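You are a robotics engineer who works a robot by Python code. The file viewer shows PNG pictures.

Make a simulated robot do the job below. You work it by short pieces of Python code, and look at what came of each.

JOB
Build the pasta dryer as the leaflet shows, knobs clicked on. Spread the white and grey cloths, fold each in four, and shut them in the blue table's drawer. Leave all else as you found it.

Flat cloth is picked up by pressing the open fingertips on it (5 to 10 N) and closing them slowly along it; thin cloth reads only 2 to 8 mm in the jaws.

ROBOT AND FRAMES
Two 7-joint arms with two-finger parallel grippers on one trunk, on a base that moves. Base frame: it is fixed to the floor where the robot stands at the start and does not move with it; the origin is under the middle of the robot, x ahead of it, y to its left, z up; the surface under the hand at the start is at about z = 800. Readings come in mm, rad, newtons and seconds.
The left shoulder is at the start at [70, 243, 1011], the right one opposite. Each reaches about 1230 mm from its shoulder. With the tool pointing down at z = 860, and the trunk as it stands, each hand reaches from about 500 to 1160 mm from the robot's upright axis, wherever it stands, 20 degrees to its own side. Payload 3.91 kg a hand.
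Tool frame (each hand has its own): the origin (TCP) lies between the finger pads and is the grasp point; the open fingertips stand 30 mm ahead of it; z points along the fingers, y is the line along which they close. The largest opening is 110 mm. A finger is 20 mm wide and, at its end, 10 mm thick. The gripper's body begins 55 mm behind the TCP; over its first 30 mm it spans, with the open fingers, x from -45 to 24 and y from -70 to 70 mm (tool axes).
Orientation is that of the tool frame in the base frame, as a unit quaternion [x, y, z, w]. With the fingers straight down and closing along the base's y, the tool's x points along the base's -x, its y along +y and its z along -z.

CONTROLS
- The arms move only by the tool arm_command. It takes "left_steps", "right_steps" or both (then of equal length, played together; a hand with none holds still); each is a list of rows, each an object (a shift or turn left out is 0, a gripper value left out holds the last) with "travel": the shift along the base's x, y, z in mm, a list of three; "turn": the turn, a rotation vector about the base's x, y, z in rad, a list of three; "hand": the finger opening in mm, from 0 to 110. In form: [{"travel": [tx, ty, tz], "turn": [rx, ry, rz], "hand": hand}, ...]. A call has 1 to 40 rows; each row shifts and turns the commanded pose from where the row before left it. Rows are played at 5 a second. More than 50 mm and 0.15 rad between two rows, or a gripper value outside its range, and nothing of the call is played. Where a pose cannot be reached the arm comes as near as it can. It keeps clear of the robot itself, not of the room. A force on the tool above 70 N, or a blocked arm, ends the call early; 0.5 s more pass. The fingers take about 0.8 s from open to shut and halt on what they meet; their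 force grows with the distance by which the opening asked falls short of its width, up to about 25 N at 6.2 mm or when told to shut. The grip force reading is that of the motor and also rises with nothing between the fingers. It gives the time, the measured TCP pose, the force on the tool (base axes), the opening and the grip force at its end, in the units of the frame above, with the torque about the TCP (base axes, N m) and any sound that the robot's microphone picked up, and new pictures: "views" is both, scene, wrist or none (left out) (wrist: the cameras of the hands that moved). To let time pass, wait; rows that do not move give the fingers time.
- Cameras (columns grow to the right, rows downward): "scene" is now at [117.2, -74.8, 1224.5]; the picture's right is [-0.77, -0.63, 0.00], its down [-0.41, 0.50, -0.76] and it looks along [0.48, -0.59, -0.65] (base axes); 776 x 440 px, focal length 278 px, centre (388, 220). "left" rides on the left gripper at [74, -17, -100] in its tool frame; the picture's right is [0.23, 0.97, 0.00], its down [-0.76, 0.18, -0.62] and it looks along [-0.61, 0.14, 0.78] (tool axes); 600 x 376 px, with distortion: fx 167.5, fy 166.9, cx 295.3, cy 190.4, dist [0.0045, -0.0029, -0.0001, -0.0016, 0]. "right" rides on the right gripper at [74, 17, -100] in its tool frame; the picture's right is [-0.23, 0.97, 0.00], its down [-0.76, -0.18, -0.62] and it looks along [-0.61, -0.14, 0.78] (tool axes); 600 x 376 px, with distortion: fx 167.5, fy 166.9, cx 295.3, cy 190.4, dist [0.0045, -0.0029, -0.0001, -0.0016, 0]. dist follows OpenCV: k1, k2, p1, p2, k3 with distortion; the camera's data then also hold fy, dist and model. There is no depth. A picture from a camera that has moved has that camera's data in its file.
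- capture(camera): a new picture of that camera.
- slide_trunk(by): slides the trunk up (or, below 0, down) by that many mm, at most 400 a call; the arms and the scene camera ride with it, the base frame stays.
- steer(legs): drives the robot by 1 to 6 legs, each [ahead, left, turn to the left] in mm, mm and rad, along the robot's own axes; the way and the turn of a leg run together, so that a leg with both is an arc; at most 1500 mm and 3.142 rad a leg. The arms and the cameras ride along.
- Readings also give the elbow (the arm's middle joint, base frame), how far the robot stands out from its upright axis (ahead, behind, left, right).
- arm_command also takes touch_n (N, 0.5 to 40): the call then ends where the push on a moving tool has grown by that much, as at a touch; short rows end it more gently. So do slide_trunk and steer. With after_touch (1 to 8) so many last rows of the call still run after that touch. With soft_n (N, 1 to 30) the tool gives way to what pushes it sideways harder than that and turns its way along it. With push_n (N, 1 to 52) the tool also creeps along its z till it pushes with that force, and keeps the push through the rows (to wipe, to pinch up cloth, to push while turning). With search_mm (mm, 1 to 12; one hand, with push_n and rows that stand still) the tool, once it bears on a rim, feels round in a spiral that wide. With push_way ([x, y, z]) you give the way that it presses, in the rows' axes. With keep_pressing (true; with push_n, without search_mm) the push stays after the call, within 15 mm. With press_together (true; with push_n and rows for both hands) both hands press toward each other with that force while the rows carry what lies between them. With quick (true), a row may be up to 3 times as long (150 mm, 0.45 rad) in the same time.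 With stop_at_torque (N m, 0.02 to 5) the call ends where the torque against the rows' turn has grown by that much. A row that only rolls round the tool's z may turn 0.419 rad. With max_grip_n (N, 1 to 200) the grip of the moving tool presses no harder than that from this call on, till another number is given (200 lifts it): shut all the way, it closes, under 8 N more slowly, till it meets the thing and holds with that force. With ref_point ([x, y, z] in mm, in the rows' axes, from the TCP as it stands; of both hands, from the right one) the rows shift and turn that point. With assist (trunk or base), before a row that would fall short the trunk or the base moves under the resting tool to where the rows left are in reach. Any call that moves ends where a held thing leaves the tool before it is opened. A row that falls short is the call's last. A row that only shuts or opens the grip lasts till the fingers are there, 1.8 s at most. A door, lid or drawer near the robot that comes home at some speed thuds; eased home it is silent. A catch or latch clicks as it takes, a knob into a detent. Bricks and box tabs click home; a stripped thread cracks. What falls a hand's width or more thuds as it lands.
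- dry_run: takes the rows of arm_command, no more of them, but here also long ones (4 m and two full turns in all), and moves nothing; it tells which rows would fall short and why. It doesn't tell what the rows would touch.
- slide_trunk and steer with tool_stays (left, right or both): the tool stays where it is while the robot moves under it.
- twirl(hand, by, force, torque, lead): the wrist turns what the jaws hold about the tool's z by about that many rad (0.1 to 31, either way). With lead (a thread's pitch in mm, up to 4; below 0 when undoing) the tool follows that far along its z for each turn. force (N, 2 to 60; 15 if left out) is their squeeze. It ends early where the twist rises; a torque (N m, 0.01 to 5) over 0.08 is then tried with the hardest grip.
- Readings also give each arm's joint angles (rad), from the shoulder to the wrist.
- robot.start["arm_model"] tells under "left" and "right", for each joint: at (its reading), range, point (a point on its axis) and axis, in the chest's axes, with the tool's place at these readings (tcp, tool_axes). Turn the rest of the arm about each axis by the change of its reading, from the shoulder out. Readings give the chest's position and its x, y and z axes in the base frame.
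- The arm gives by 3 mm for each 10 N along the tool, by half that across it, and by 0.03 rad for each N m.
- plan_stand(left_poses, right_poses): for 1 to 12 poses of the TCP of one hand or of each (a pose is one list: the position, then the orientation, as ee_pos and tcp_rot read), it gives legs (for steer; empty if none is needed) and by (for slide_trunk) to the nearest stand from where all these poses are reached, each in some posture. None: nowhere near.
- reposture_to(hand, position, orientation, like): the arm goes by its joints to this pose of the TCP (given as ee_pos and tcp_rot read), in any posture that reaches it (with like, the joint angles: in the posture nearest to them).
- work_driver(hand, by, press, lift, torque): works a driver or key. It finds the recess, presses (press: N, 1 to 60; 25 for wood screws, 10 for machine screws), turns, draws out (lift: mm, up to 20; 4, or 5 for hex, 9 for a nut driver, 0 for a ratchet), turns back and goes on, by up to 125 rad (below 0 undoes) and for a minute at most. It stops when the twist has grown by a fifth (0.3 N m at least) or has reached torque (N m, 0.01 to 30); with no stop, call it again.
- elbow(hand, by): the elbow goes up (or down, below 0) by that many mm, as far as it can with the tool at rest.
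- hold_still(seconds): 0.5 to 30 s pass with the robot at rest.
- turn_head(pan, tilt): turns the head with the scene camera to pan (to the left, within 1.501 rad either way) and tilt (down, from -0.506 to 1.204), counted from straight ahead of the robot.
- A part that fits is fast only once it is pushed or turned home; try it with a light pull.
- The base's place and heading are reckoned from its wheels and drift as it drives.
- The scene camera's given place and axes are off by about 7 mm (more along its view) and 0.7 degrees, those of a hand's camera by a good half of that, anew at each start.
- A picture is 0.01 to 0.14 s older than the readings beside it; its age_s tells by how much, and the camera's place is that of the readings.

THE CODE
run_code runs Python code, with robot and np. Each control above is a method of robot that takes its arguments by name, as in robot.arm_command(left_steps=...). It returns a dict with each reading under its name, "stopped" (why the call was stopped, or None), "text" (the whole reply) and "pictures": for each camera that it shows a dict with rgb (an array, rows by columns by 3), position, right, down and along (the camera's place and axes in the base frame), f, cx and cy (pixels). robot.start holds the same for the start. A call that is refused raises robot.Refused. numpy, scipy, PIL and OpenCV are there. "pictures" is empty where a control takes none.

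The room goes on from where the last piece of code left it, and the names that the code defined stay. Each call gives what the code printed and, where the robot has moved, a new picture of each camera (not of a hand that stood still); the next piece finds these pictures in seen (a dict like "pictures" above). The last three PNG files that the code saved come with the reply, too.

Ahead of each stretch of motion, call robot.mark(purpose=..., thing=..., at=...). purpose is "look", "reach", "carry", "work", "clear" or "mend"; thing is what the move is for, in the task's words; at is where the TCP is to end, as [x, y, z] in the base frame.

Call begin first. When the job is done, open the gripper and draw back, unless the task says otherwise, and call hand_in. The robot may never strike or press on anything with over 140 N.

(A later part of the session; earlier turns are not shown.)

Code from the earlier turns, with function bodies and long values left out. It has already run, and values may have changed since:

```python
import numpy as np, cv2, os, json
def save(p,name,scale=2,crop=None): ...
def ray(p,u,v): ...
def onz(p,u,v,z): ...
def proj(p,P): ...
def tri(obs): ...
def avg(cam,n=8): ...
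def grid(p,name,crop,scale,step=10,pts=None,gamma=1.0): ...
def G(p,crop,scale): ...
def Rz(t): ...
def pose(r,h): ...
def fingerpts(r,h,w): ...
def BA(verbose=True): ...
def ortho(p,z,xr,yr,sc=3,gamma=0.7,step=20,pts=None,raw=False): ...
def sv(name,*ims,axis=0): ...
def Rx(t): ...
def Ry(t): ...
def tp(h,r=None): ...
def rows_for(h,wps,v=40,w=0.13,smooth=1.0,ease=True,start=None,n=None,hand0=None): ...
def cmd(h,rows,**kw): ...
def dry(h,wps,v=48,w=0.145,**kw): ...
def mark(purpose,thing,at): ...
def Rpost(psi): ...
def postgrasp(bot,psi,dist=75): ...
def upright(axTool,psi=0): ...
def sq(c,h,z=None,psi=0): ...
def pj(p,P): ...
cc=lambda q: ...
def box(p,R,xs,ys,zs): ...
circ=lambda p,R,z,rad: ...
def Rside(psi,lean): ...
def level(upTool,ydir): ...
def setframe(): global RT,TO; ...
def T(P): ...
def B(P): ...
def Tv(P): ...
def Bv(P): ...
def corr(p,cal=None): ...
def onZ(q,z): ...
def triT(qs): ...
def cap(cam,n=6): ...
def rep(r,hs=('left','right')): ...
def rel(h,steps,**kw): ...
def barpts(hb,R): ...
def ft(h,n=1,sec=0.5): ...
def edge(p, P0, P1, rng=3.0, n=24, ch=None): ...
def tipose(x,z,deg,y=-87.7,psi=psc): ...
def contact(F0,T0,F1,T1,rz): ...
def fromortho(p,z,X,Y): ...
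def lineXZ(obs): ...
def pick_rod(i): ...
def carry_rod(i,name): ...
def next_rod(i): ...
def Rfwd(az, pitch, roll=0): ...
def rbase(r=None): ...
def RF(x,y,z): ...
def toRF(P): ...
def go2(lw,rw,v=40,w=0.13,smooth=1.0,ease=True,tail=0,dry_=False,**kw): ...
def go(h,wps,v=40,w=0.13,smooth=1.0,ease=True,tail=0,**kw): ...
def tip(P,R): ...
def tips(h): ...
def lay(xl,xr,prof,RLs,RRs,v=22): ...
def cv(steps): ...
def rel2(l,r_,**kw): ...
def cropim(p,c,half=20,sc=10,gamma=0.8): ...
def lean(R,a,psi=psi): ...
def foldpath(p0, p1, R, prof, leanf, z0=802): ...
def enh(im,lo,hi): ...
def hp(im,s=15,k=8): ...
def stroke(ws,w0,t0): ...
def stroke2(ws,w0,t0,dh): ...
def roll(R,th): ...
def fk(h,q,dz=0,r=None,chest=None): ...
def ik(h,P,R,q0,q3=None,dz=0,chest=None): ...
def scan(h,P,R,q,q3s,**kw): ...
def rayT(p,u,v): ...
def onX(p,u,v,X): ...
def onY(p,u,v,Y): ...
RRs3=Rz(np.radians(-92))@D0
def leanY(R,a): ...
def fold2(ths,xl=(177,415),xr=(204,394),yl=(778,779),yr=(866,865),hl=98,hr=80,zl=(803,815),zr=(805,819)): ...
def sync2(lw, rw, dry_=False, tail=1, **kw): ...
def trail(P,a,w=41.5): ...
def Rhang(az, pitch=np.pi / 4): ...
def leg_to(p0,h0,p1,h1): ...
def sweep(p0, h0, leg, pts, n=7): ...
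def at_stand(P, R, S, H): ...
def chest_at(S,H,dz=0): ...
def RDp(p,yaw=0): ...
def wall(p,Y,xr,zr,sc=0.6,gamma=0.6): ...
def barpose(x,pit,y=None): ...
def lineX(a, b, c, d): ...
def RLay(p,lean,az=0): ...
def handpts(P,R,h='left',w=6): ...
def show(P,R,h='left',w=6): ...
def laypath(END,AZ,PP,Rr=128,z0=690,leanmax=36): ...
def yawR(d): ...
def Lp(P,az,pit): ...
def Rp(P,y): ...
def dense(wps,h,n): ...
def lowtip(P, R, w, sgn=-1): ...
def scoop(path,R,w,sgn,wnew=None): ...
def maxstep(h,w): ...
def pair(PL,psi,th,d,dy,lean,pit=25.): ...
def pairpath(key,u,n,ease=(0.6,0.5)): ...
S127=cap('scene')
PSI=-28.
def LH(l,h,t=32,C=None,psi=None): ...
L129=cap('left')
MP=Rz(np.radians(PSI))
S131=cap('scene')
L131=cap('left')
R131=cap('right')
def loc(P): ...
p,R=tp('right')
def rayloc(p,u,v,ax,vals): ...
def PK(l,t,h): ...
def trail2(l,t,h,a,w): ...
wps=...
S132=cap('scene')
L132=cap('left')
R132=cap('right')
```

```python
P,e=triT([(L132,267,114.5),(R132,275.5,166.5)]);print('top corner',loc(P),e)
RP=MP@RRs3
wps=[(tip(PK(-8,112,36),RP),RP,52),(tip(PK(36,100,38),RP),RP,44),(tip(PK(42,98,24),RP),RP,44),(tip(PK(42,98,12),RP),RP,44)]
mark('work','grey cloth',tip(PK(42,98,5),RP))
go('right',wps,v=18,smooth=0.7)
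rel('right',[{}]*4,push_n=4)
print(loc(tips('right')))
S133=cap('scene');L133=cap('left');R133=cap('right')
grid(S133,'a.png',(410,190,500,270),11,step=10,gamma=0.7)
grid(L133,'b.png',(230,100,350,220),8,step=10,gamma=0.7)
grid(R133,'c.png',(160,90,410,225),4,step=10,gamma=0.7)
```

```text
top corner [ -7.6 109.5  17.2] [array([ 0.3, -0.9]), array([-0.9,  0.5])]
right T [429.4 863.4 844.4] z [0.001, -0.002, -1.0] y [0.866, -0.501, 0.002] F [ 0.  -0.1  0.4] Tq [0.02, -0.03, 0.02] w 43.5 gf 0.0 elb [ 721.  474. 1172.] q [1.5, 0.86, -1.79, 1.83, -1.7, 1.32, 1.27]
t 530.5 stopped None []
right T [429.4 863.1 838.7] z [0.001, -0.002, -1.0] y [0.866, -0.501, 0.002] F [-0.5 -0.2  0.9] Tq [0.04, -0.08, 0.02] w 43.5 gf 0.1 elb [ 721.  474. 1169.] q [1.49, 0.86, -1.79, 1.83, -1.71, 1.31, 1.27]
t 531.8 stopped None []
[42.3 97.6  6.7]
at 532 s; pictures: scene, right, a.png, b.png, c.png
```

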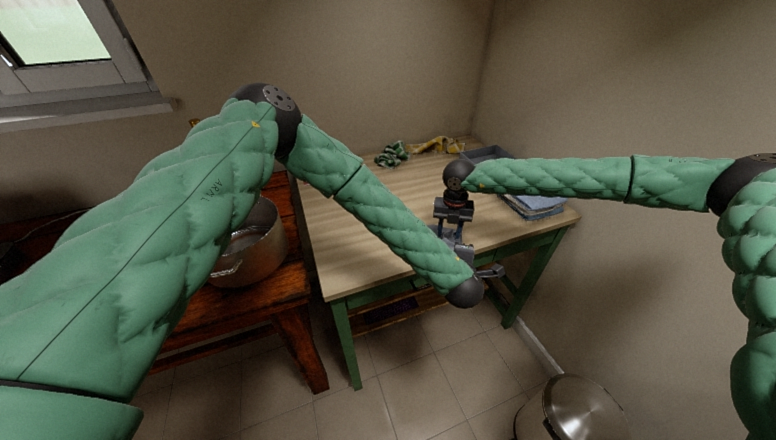

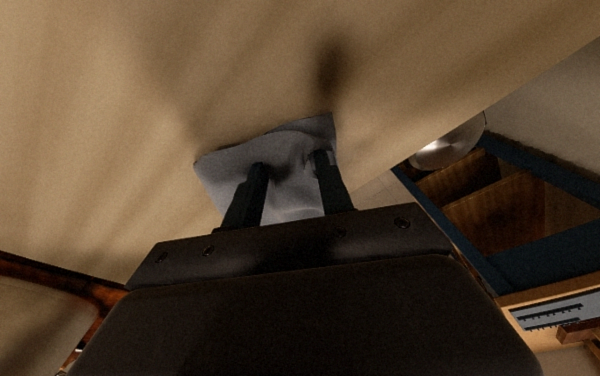

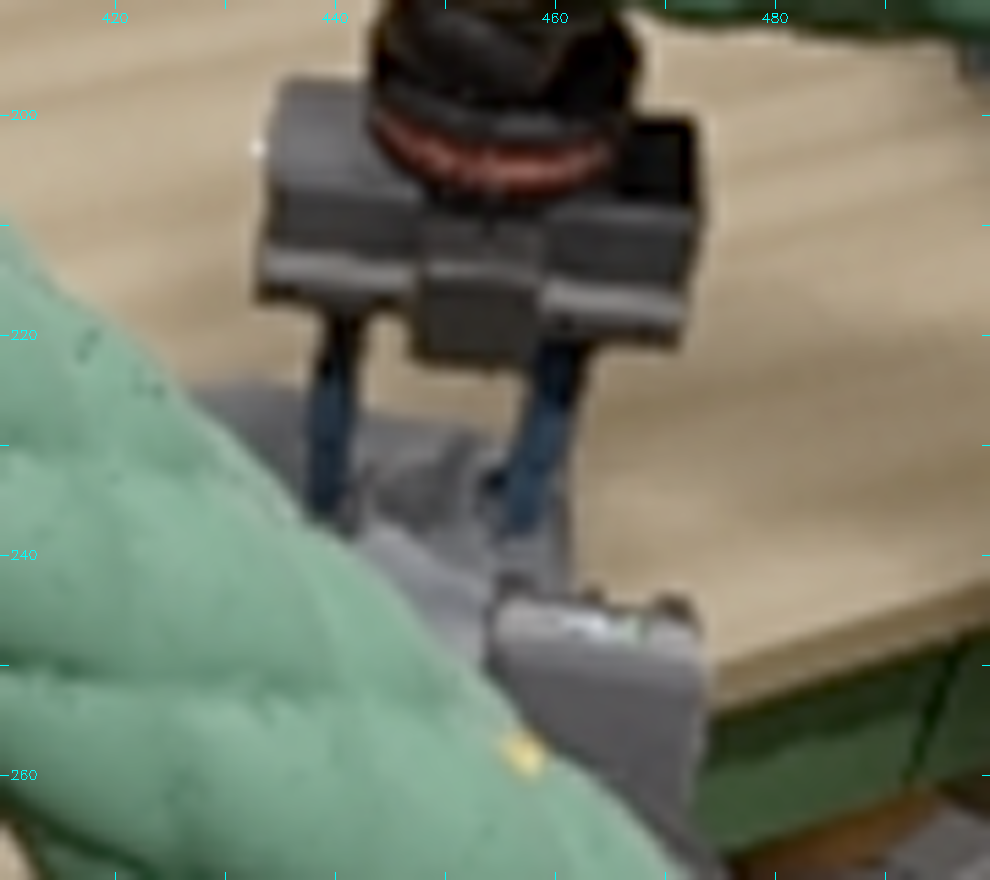

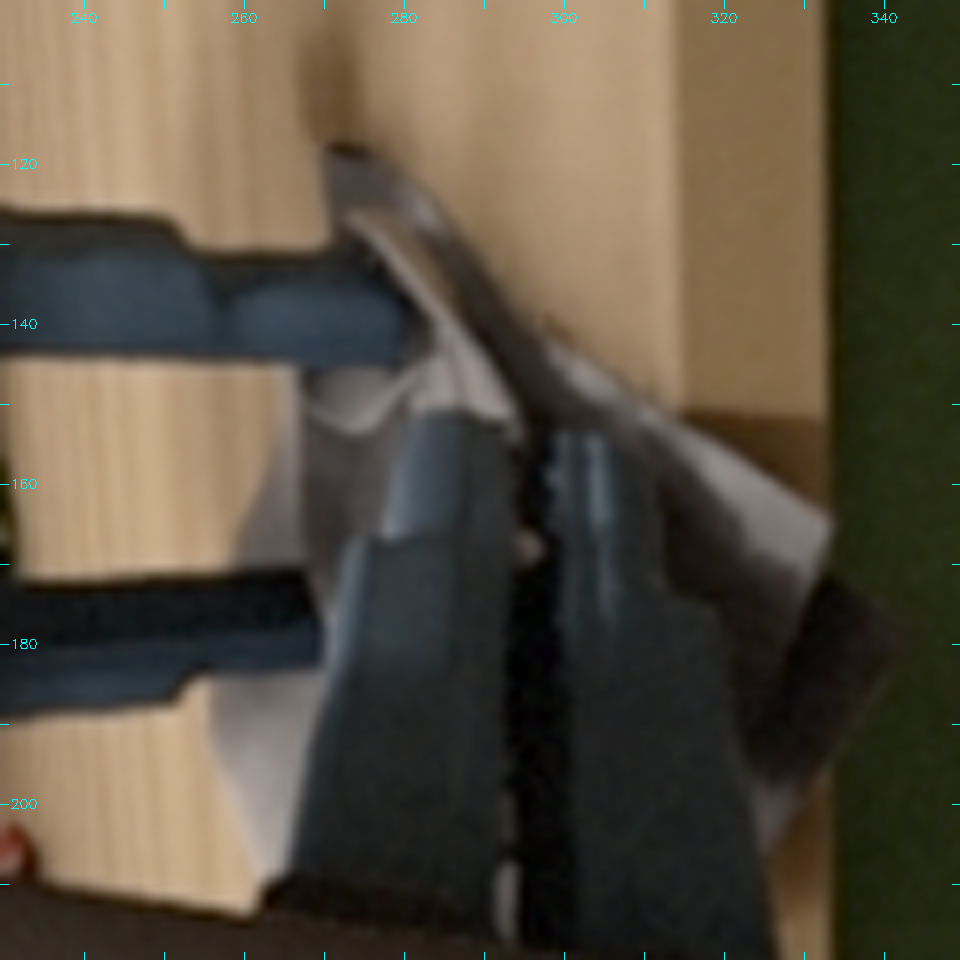

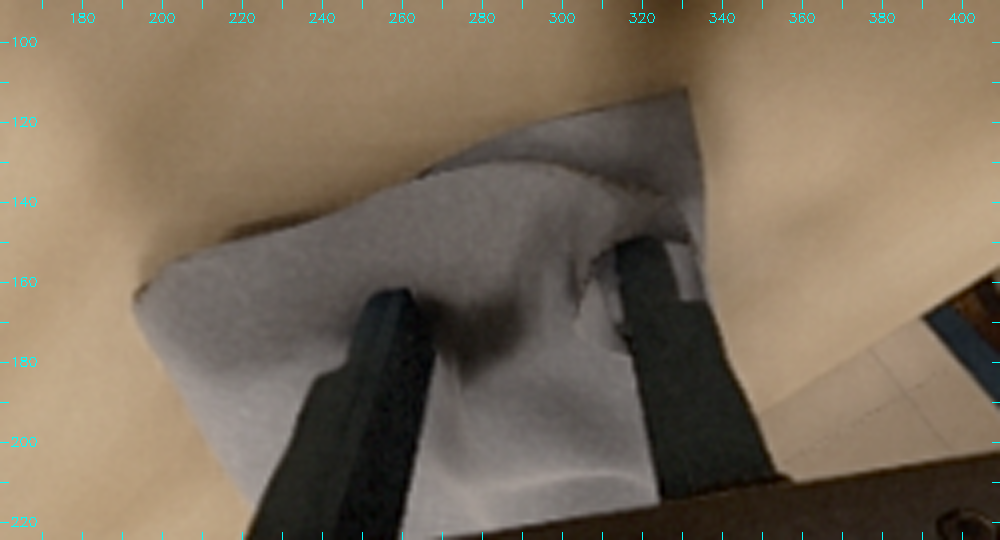

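```python
st=[{'hand':18,'travel':[0,3,6.5]},{'hand':24,'travel':[0,-8,3]},{'hand':40,'travel':[0,-18,4]},{'hand':56,'travel':[0,-14,-2]},{'hand':60,'travel':[0,-7,-13]},{'travel':[0,0,-16]},{'travel':[0,2,-8]},{}]
MF=Rz(np.radians(PSI-5))
for s_ in st:
    if 'travel' in s_: s_['travel']=MF@np.array(s_['travel'],float)
end=tp('left')[0]+sum(s_.get('travel',np.zeros(3)) for s_ in st);Rl=tp('left')[1]
show(end,Rl,'left',60);print(loc(end+30*Rl[:,2]+30*Rl[:,1]))
print(robot.dry_run(left_steps=cv(st))['text'])
```

```text
TCP [388.0, 732.0, 807.0] {'cam': ([377, 592, 840], [433, 651, 888]), 'body': ([308, 625, 778], [391, 721, 900]), 'box': ([289, 661, 803], [329, 723, 880]), 'tips': ([385, 735, 758], [420, 774, 830])}
[ 16.6 -23.4 -35.1]
every row is in reach
at 532 s; pictures: scene
```

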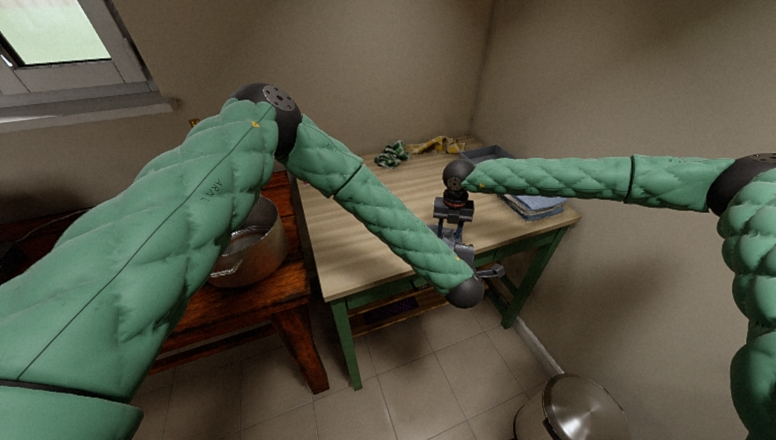

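```python
st[5]['travel']=np.array([0,0,-12.]);st[6]['travel']=MF@np.array([3,2,-5.])
mark('clear','grey cloth',tp('left')[0]+sum(s_.get('travel',np.zeros(3)) for s_ in st))
rel('left',st)
p,R=tp('left');print(loc(tips('left')+30*R[:,1]))
S134=cap('scene');L134=cap('left');R134=cap('right')
grid(L134,'b.png',(200,90,380,220),5.5,step=10,gamma=0.6)
grid(R134,'c.png',(160,90,410,225),4,step=10,gamma=0.7)
grid(S134,'a.png',(400,190,500,290),9,step=10,gamma=0.7)
```

```text
left T [390.5 729.6 813.4] z [0.49, 0.76, -0.427] y [-0.231, -0.358, -0.904] F [0.3 0.5 0.7] Tq [-0.08, 0.08, -0.01] w 60.2 gf 0.0 elb [   8.  814. 1238.] q [1.67, -0.13, -2.3, 1.95, 0.26, -1.44, -2.4]
t 533.8 stopped None []
[ 12.9 -24.2 -28.5]
at 534 s; pictures: scene, left, b.png, c.png, a.png
```

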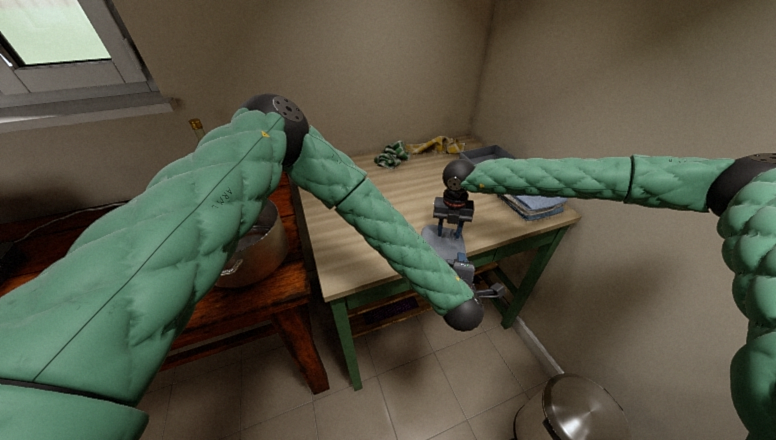

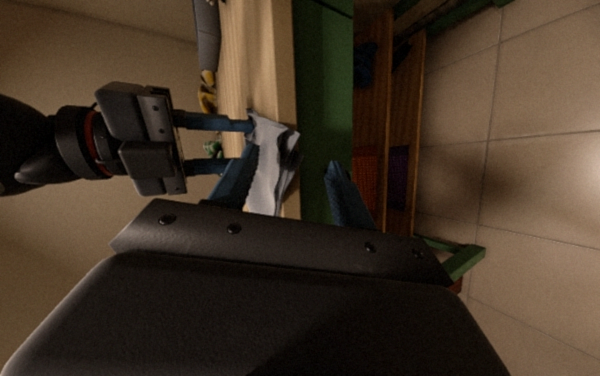

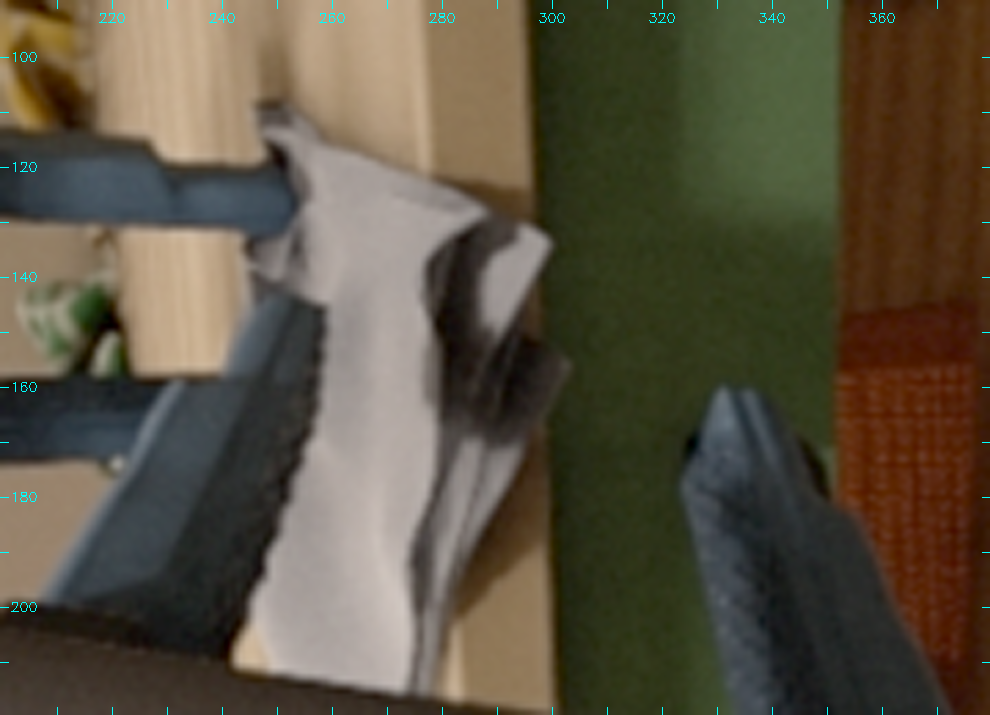

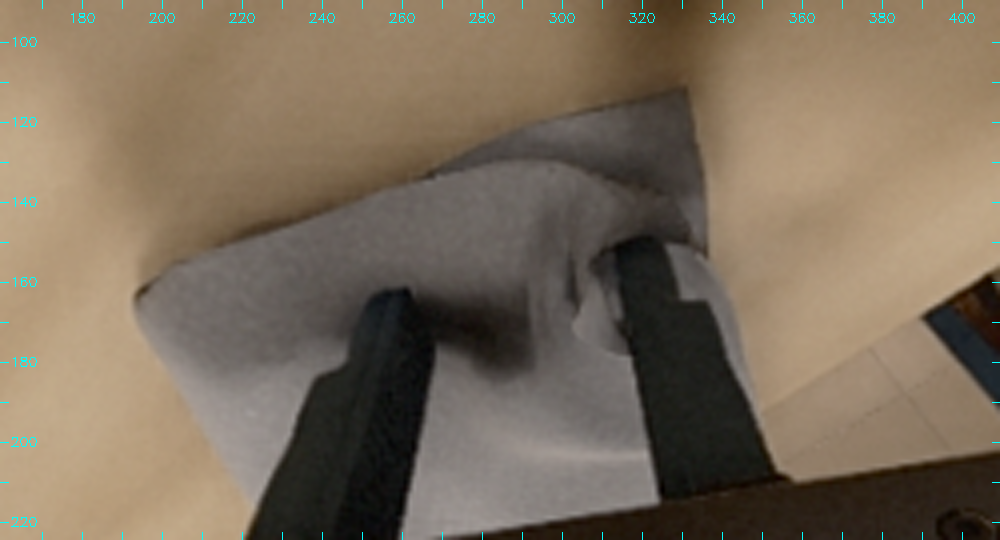

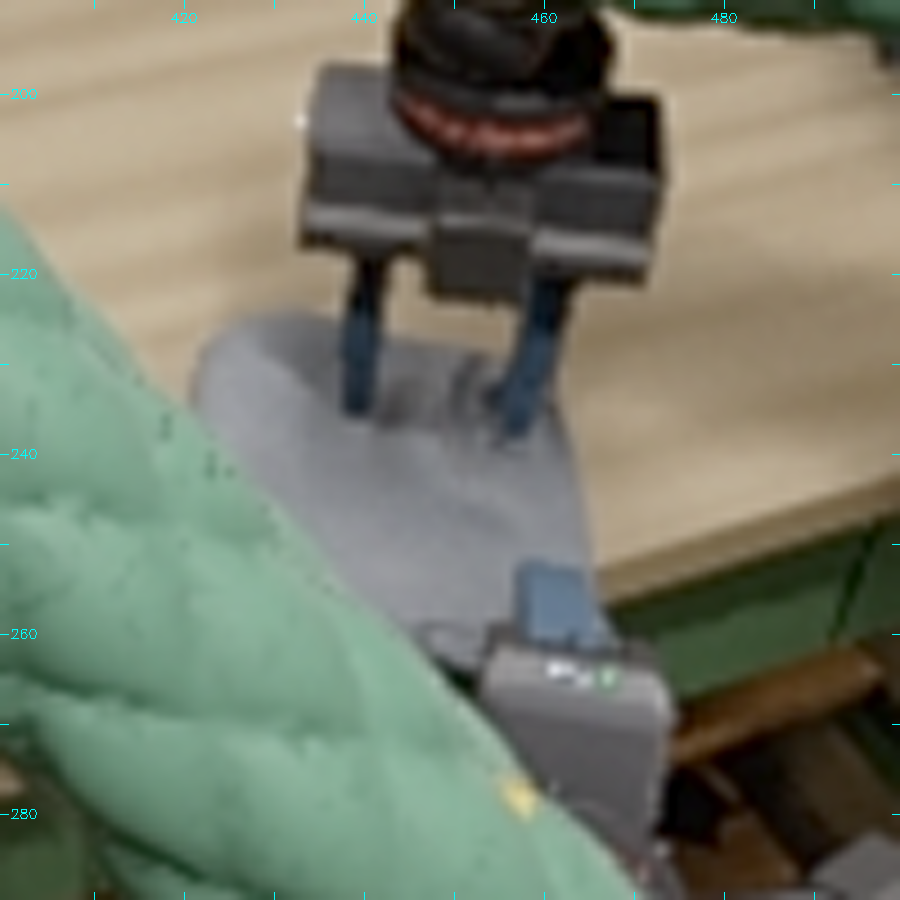

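```python
print(loc(T(corr(L134)['position'])))
print('2nd',loc(triT([(L134,299.5,134),(L129,372.5,183),(S127,463.6,261.3)])[0]),'bottom',loc(triT([(L134,303,155.5),(L129,373.5,195),(S127,460,264.8)])[0]))
for px in ((287.5,128.5),(278,140),(279,162),(275,195),(299.5,134),(303,155.5)): print('L',px,rayloc(L134,*px,2,(-5,0,5,10,15)))
for px in ((467.5,260),(464.5,248),(462,238),(449,259),(446,260)): print('S',px,rayloc(S134,*px,2,(0,5,10)))
L135=cap('left',14)
grid(L135,'b.png',(262,112,318,212),11,step=5,gamma=0.5)
```

```text
[ -48.8 -129.2   67.3]
2nd [ -0.5   9.8 -14.5] bottom [ 10.4  -3.5 -14.4]
L (287.5, 128.5) [[-7.0, 16.0, -5.0], [-10.0, 6.0, 0.0], [-13.0, -4.0, 5.0], [-16.0, -14.0, 10.0], [-19.0, -24.0, 15.0]]
L (278, 140) [[10.0, 34.0, -5.0], [6.0, 23.0, 0.0], [2.0, 12.0, 5.0], [-2.0, 0.0, 10.0], [-6.0, -11.0, 15.0]]
L (279, 162) [[31.0, 24.0, -5.0], [26.0, 13.0, 0.0], [20.0, 3.0, 5.0], [15.0, -8.0, 10.0], [9.0, -18.0, 15.0]]
L (275, 195) [[75.0, 21.0, -5.0], [67.0, 11.0, 0.0], [58.0, 1.0, 5.0], [49.0, -10.0, 10.0], [41.0, -20.0, 15.0]]
L (299.5, 134) [[-10.0, -7.0, -5.0], [-13.0, -16.0, 0.0], [-16.0, -24.0, 5.0], [-18.0, -33.0, 10.0], [-21.0, -41.0, 15.0]]
L (303, 155.5) [[3.0, -20.0, -5.0], [-0.0, -27.0, 0.0], [-4.0, -35.0, 5.0], [-8.0, -42.0, 10.0], [-11.0, -50.0, 15.0]]
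S (467.5, 260) [[-11.0, 9.0, 0.0], [-10.0, 4.0, 5.0], [-9.0, -0.0, 10.0]]
S (464.5, 248) [[-5.0, 56.0, 0.0], [-4.0, 51.0, 5.0], [-3.0, 46.0, 10.0]]
S (462, 238) [[1.0, 98.0, 0.0], [2.0, 93.0, 5.0], [3.0, 88.0, 10.0]]
S (449, 259) [[42.0, 5.0, 0.0], [43.0, 1.0, 5.0], [44.0, -4.0, 10.0]]
S (446, 260) [[51.0, 0.0, 0.0], [51.0, -4.0, 5.0], [52.0, -8.0, 10.0]]
at 534 s; pictures: b.png
```

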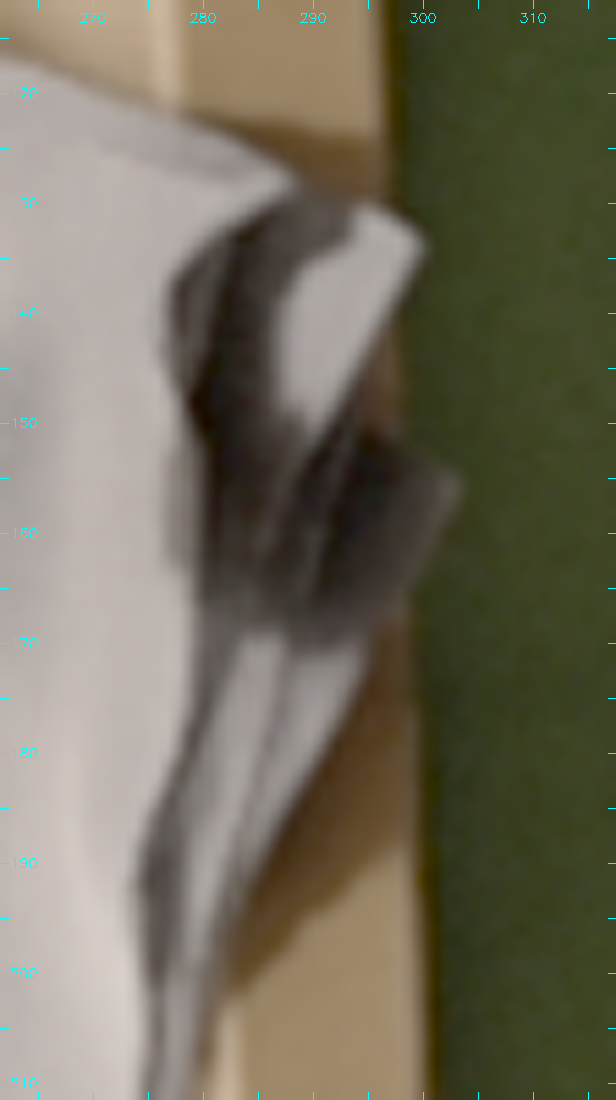

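```python
Rl=tp('left')[1];y=Rl[:,1]
path=[((11,-8,-28),56),((10,8,-26),52),((9.5,14.5,-20),48),((9.5,15.5,-8),42),((9.5,16,3),36),((9.5,18,12),32),((9.5,22,14),32),((9.5,26,14),32)]
cur=tips('left');st=[]
for (l,t,h),w in path:
    c=PK(l,t,h)-w/2*y;st.append({'travel':c-cur,'hand':w});cur=c
    print((PK(l,t,h)).round(1),(PK(l,t,h)-10*Rl[:,0]).round(1))
show(tip(cur,Rl),Rl,'left',32);show(*tp('right'),'right',44)
print(robot.dry_run(left_steps=cv(st))['text'])
mark('reach','grey cloth',tip(PK(9.5,26,14)-3*y,Rl))
rel('left',st+[{}],touch_n=5)
print(loc(tips('left')+16*y))
L136=cap('left',8);S136=cap('scene')
grid(L136,'b.png',(225,90,345,220),8,step=10,gamma=0.55)
grid(S136,'a.png',(400,190,500,290),9,step=10,gamma=0.7)
```

```text
[407.5 755.1 774. ] [399.1 760.5 774. ]
[415.9 768.8 776. ] [407.5 774.2 776. ]
[419.4 774.3 782. ] [411.  779.7 782. ]
[419.9 775.1 794. ] [411.5 780.6 794. ]
[420.1 775.6 805. ] [411.7 781.  805. ]
[421.1 777.4 814. ] [412.7 782.8 814. ]
[422.9 780.9 816. ] [414.5 786.3 816. ]
[424.8 784.4 816. ] [416.4 789.8 816. ]
TCP [414.0, 767.0, 843.0] {'cam': ([403, 627, 877], [459, 687, 925]), 'body': ([334, 661, 815], [418, 757, 937]), 'box': ([315, 697, 840], [355, 759, 917]), 'tips': ([414, 775, 807], [443, 805, 854])}
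TCP [429.0, 863.0, 838.0] {'cam': ([456, 894, 920], [506, 944, 957]), 'body': ([368, 815, 895], [491, 912, 936]), 'box': ([381, 809, 895], [433, 840, 949]), 'tips': ([397, 839, 808], [462, 888, 809])}
every row is in reach
left T [413.3 768.6 843.5] z [0.49, 0.763, -0.422] y [-0.226, -0.357, -0.906] F [0.1 0.2 0.3] Tq [-0.03, 0.05, -0.01] w 32.2 gf 0.1 elb [   1.  816. 1265.] q [1.72, -0.11, -2.27, 1.9, 0.3, -1.36, -2.43]
t 537.2 stopped None []
[10.6 27.  14.4]
at 537 s; pictures: scene, left, b.png, a.png
```

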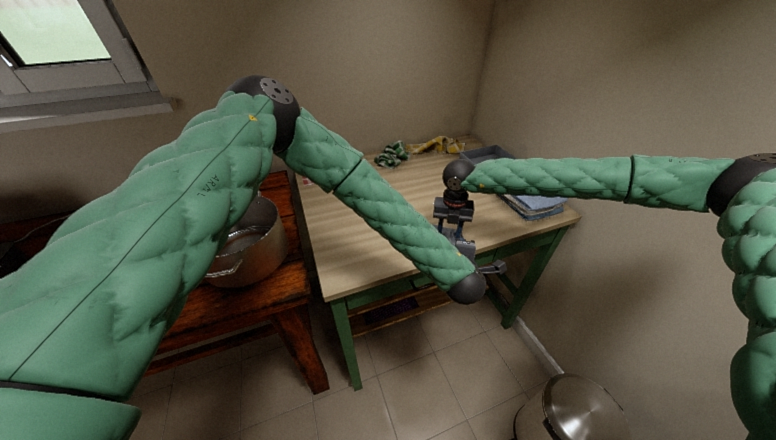

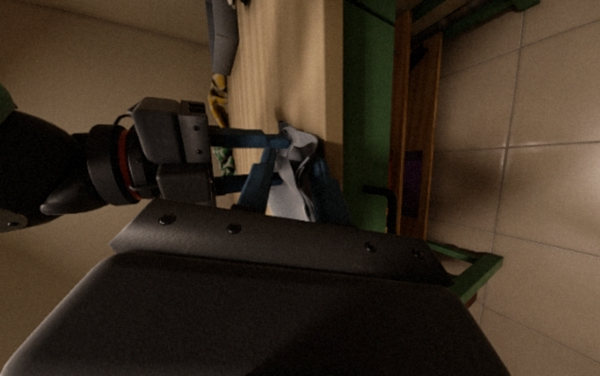

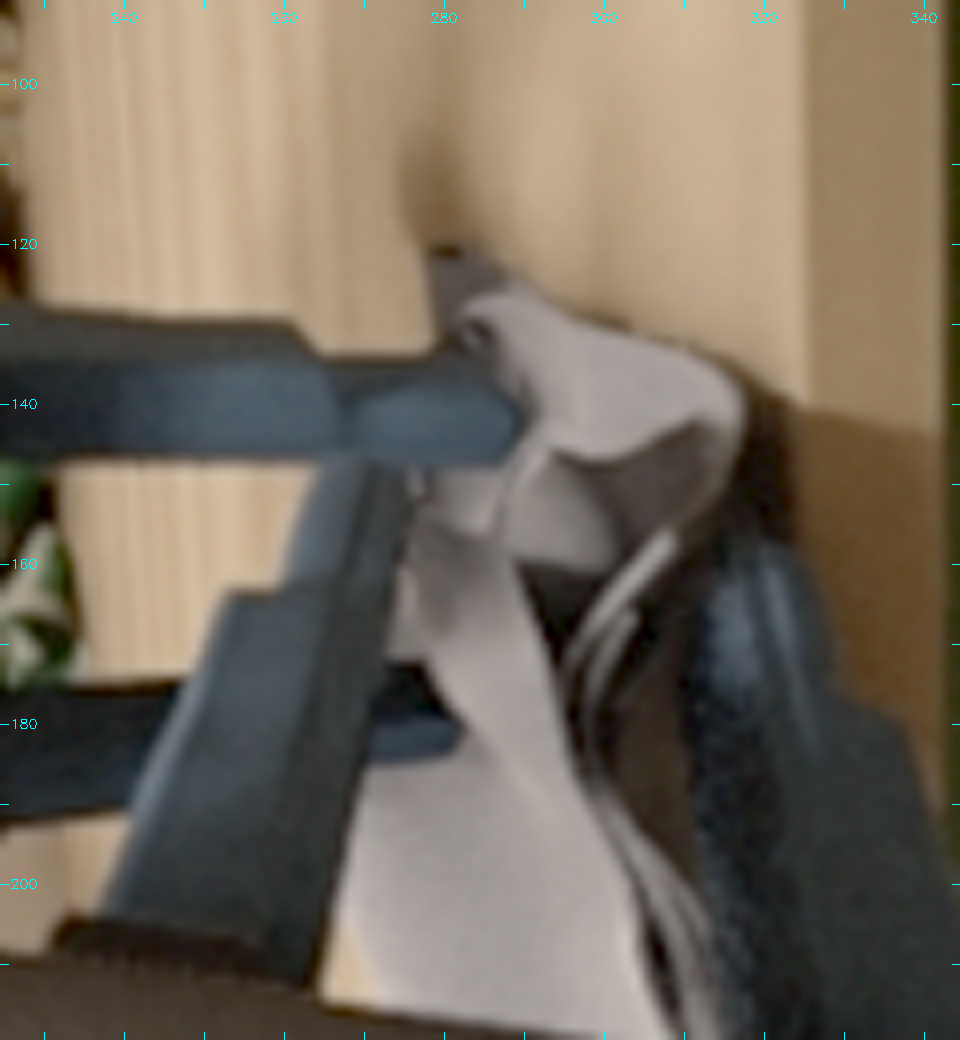

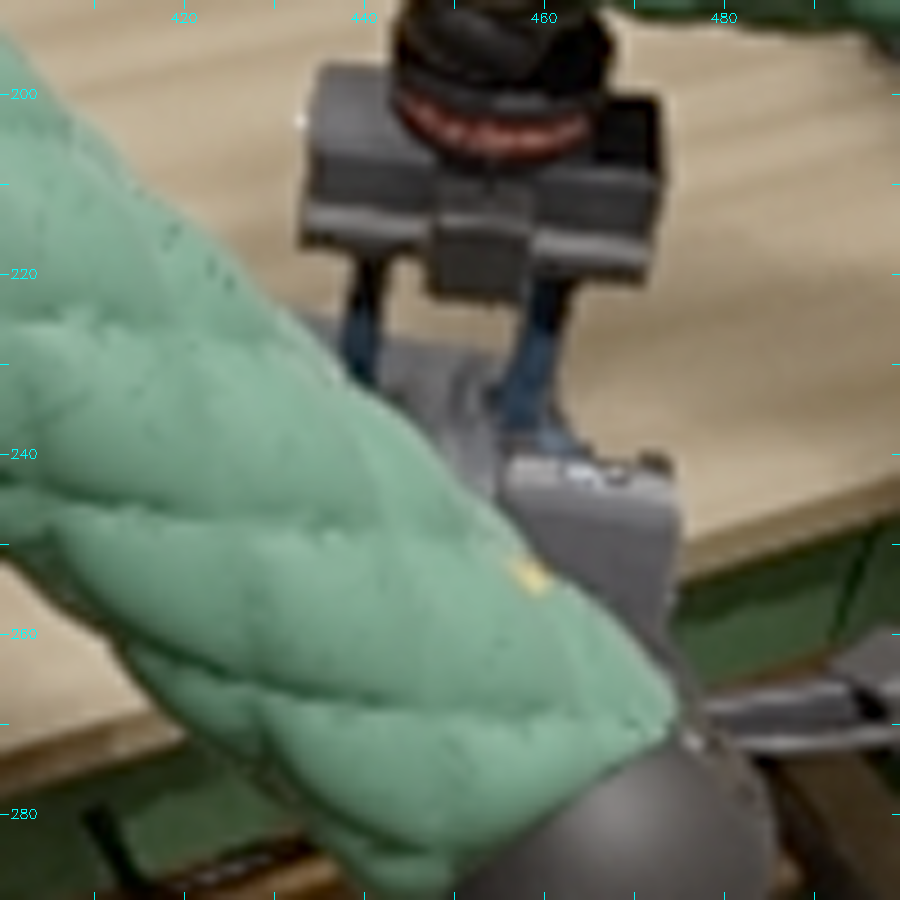

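```python
path=[((9.5,21,13.5),32),((9.5,17.5,11),32),((9.5,16.5,5),32),((9.5,16.5,0),32)]
cur=tips('left');st=[]
for (l,t,h),w in path:
    c=PK(l,t,h)-w/2*y;st.append({'travel':c-cur});cur=c
mark('reach','grey cloth',tip(PK(9.5,16.5,0)-3*y,Rl))
rel('left',st+[{},{}],touch_n=5)
print(loc(tips('left')+16*y))
L137=cap('left',8);S137=cap('scene')
grid(L137,'b.png',(225,90,345,220),8,step=10,gamma=0.55)
```

```text
left T [409.5 758.6 829. ] z [0.49, 0.763, -0.422] y [-0.226, -0.357, -0.906] F [0.2 0.4 0.4] Tq [-0.06, 0.07, -0.02] w 32.2 gf 0.1 elb [   5.  815. 1253.] q [1.7, -0.12, -2.29, 1.9, 0.28, -1.38, -2.42]
t 538.6 stopped None []
[ 9.3 16.3 -0.1]
at 539 s; pictures: scene, left, b.png
```

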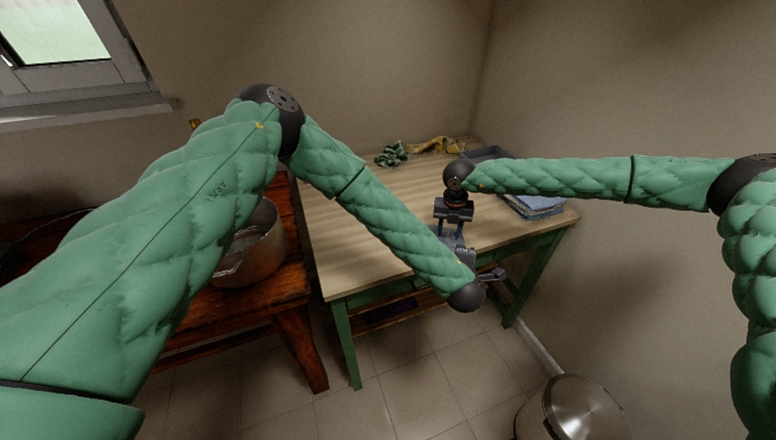

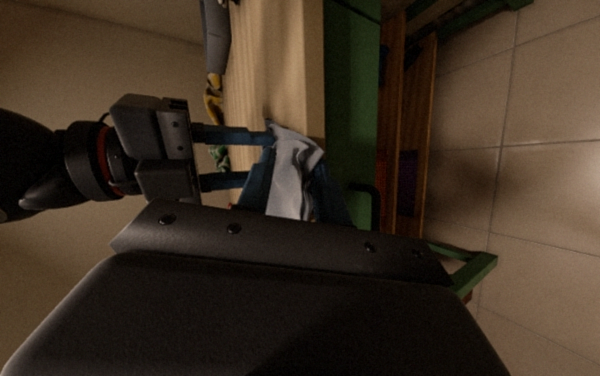

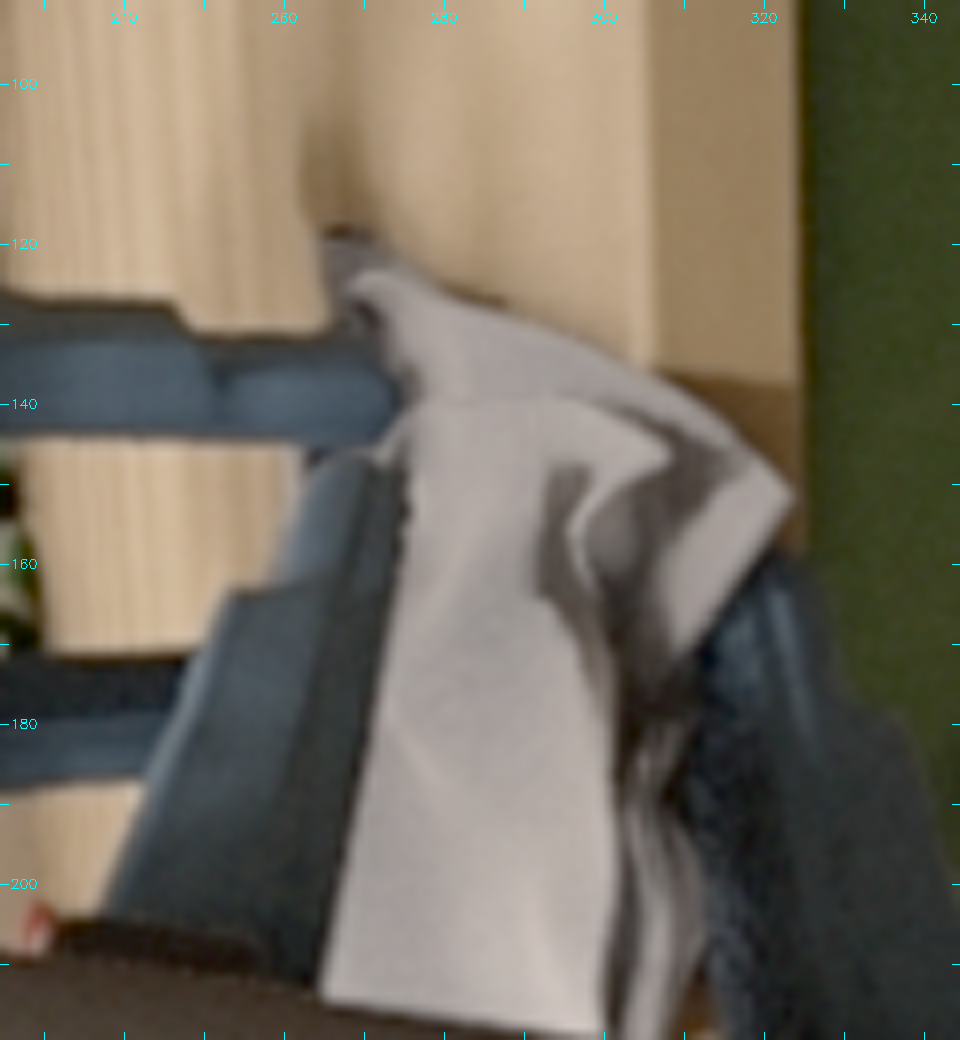

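```python
L138=cap('left',16)
p,R=tp('left');c=tips('left')+16.1*R[:,1]
pad=[c+a*R[:,0]-b*R[:,2] for a in(-10,10) for b in (0,10,20,30)]
print(np.round(pj(L138,np.array(pad)),1))
for px in ((308,146.5),(296,154),(300,166),(301,180),(323,151.5),(309,172),(310,179),(304,190),(312,203)): print('L',px,rayloc(L138,*px,2,(0,4,8,12,16)))
grid(L138,'b.png',(280,130,345,222),11,step=5,gamma=0.45,pts=pj(L138,np.array(pad)))
```

```text
[[307.6 173.3]
 [308.3 179.4]
 [309.  186.3]
 [309.9 194. ]
 [313.9 154.1]
 [315.  159.7]
 [316.2 166.1]
 [317.6 173.2]]
L (308, 146.5) [[-3.0, 26.0, 0.0], [-5.0, 21.0, 4.0], [-8.0, 15.0, 8.0], [-10.0, 9.0, 12.0], [-12.0, 3.0, 16.0]]
L (296, 154) [[12.0, 44.0, 0.0], [9.0, 38.0, 4.0], [6.0, 31.0, 8.0], [3.0, 24.0, 12.0], [-0.0, 17.0, 16.0]]
L (300, 166) [[20.0, 32.0, 0.0], [16.0, 26.0, 4.0], [13.0, 20.0, 8.0], [9.0, 14.0, 12.0], [6.0, 8.0, 16.0]]
L (301, 180) [[31.0, 24.0, 0.0], [27.0, 19.0, 4.0], [23.0, 13.0, 8.0], [19.0, 7.0, 12.0], [15.0, 1.0, 16.0]]
L (323, 151.5) [[-8.0, 5.0, 0.0], [-10.0, -0.0, 4.0], [-12.0, -5.0, 8.0], [-14.0, -10.0, 12.0], [-16.0, -15.0, 16.0]]
L (309, 172) [[17.0, 15.0, 0.0], [13.0, 10.0, 4.0], [10.0, 5.0, 8.0], [7.0, -1.0, 12.0], [3.0, -6.0, 16.0]]
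L (310, 179) [[22.0, 11.0, 0.0], [18.0, 6.0, 4.0], [15.0, 1.0, 8.0], [11.0, -4.0, 12.0], [7.0, -10.0, 16.0]]
L (304, 190) [[37.0, 15.0, 0.0], [33.0, 10.0, 4.0], [29.0, 5.0, 8.0], [24.0, -1.0, 12.0], [20.0, -6.0, 16.0]]
L (312, 203) [[40.0, -2.0, 0.0], [35.0, -6.0, 4.0], [31.0, -11.0, 8.0], [27.0, -15.0, 12.0], [22.0, -20.0, 16.0]]
at 539 s; pictures: b.png
```

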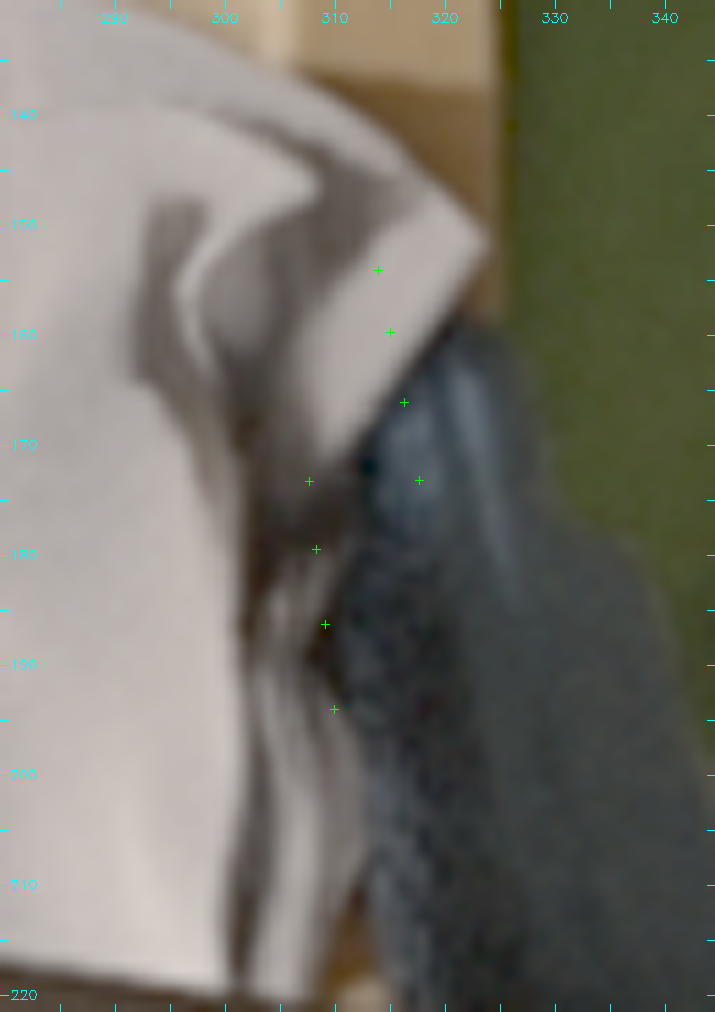

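```python
def RL(pit,psi=PSI): return pair([0,0,0],np.radians(psi),np.pi,0,0,0,pit)[0][1]
def lowpose(l,t,h,w,pit): 
    R=RL(pit);return (tip(PK(l,t,h)-w/2*R[:,1],R),R,w)
wps=[lowpose(10,6,-6,40,23),lowpose(14,-8,-24,56,18),lowpose(18,-16,-46,70,12)]
show(wps[-1][0],wps[-1][1],'left',70)
mark('mend','grey cloth',wps[-1][0])
go('left',wps,v=12,w=0.08)
d=(PK(0,-22,0)-PK(0,0,0))
mark('mend','grey cloth',tp('right')[0]+d)
rel('right',[{},{},{}]+[{'travel':d*f} for f in (0.1,0.16,0.16,0.16,0.16,0.16,0.1)]+[{}],push_n=5)
print(loc(tips('right')))
L139=cap('left',8);S139=cap('scene');R139=cap('right')
grid(L139,'b.png',(200,90,360,222),6,step=10,gamma=0.55)
grid(S139,'a.png',(400,190,500,290),9,step=10,gamma=0.7)
grid(R139,'c.png',(160,90,410,225),4,step=10,gamma=0.7)
```

```text
TCP [386.0, 733.0, 796.0] {'cam': ([370, 586, 813], [423, 641, 855]), 'body': ([309, 631, 752], [380, 708, 873]), 'box': ([286, 662, 779], [321, 716, 849]), 'tips': ([388, 744, 746], [415, 771, 834])}
left T [385.4 733.4 795.6] z [0.535, 0.819, -0.208] y [-0.117, -0.172, -0.978] F [-0.1  0.4  0.4] Tq [-0.04, 0.04, -0.05] w 70.2 gf 0.1 elb [  -0.  819. 1174.] q [1.57, -0.11, -2.34, 1.91, -0.01, -1.62, -2.4]
t 541.0 stopped None []
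right T [419.8 844.7 834.3] z [0.004, 0.001, -1.0] y [0.866, -0.501, 0.003] F [-0.6  1.   4.9] Tq [0.05, -0.2, 0.03] w 43.5 gf 0.0 elb [ 725.  467. 1163.] q [1.48, 0.88, -1.79, 1.88, -1.73, 1.32, 1.31]
t 543.4 stopped None []
[42.1 76.9  2.3]
at 543 s; pictures: scene, right, left, b.png, a.png, c.png
```

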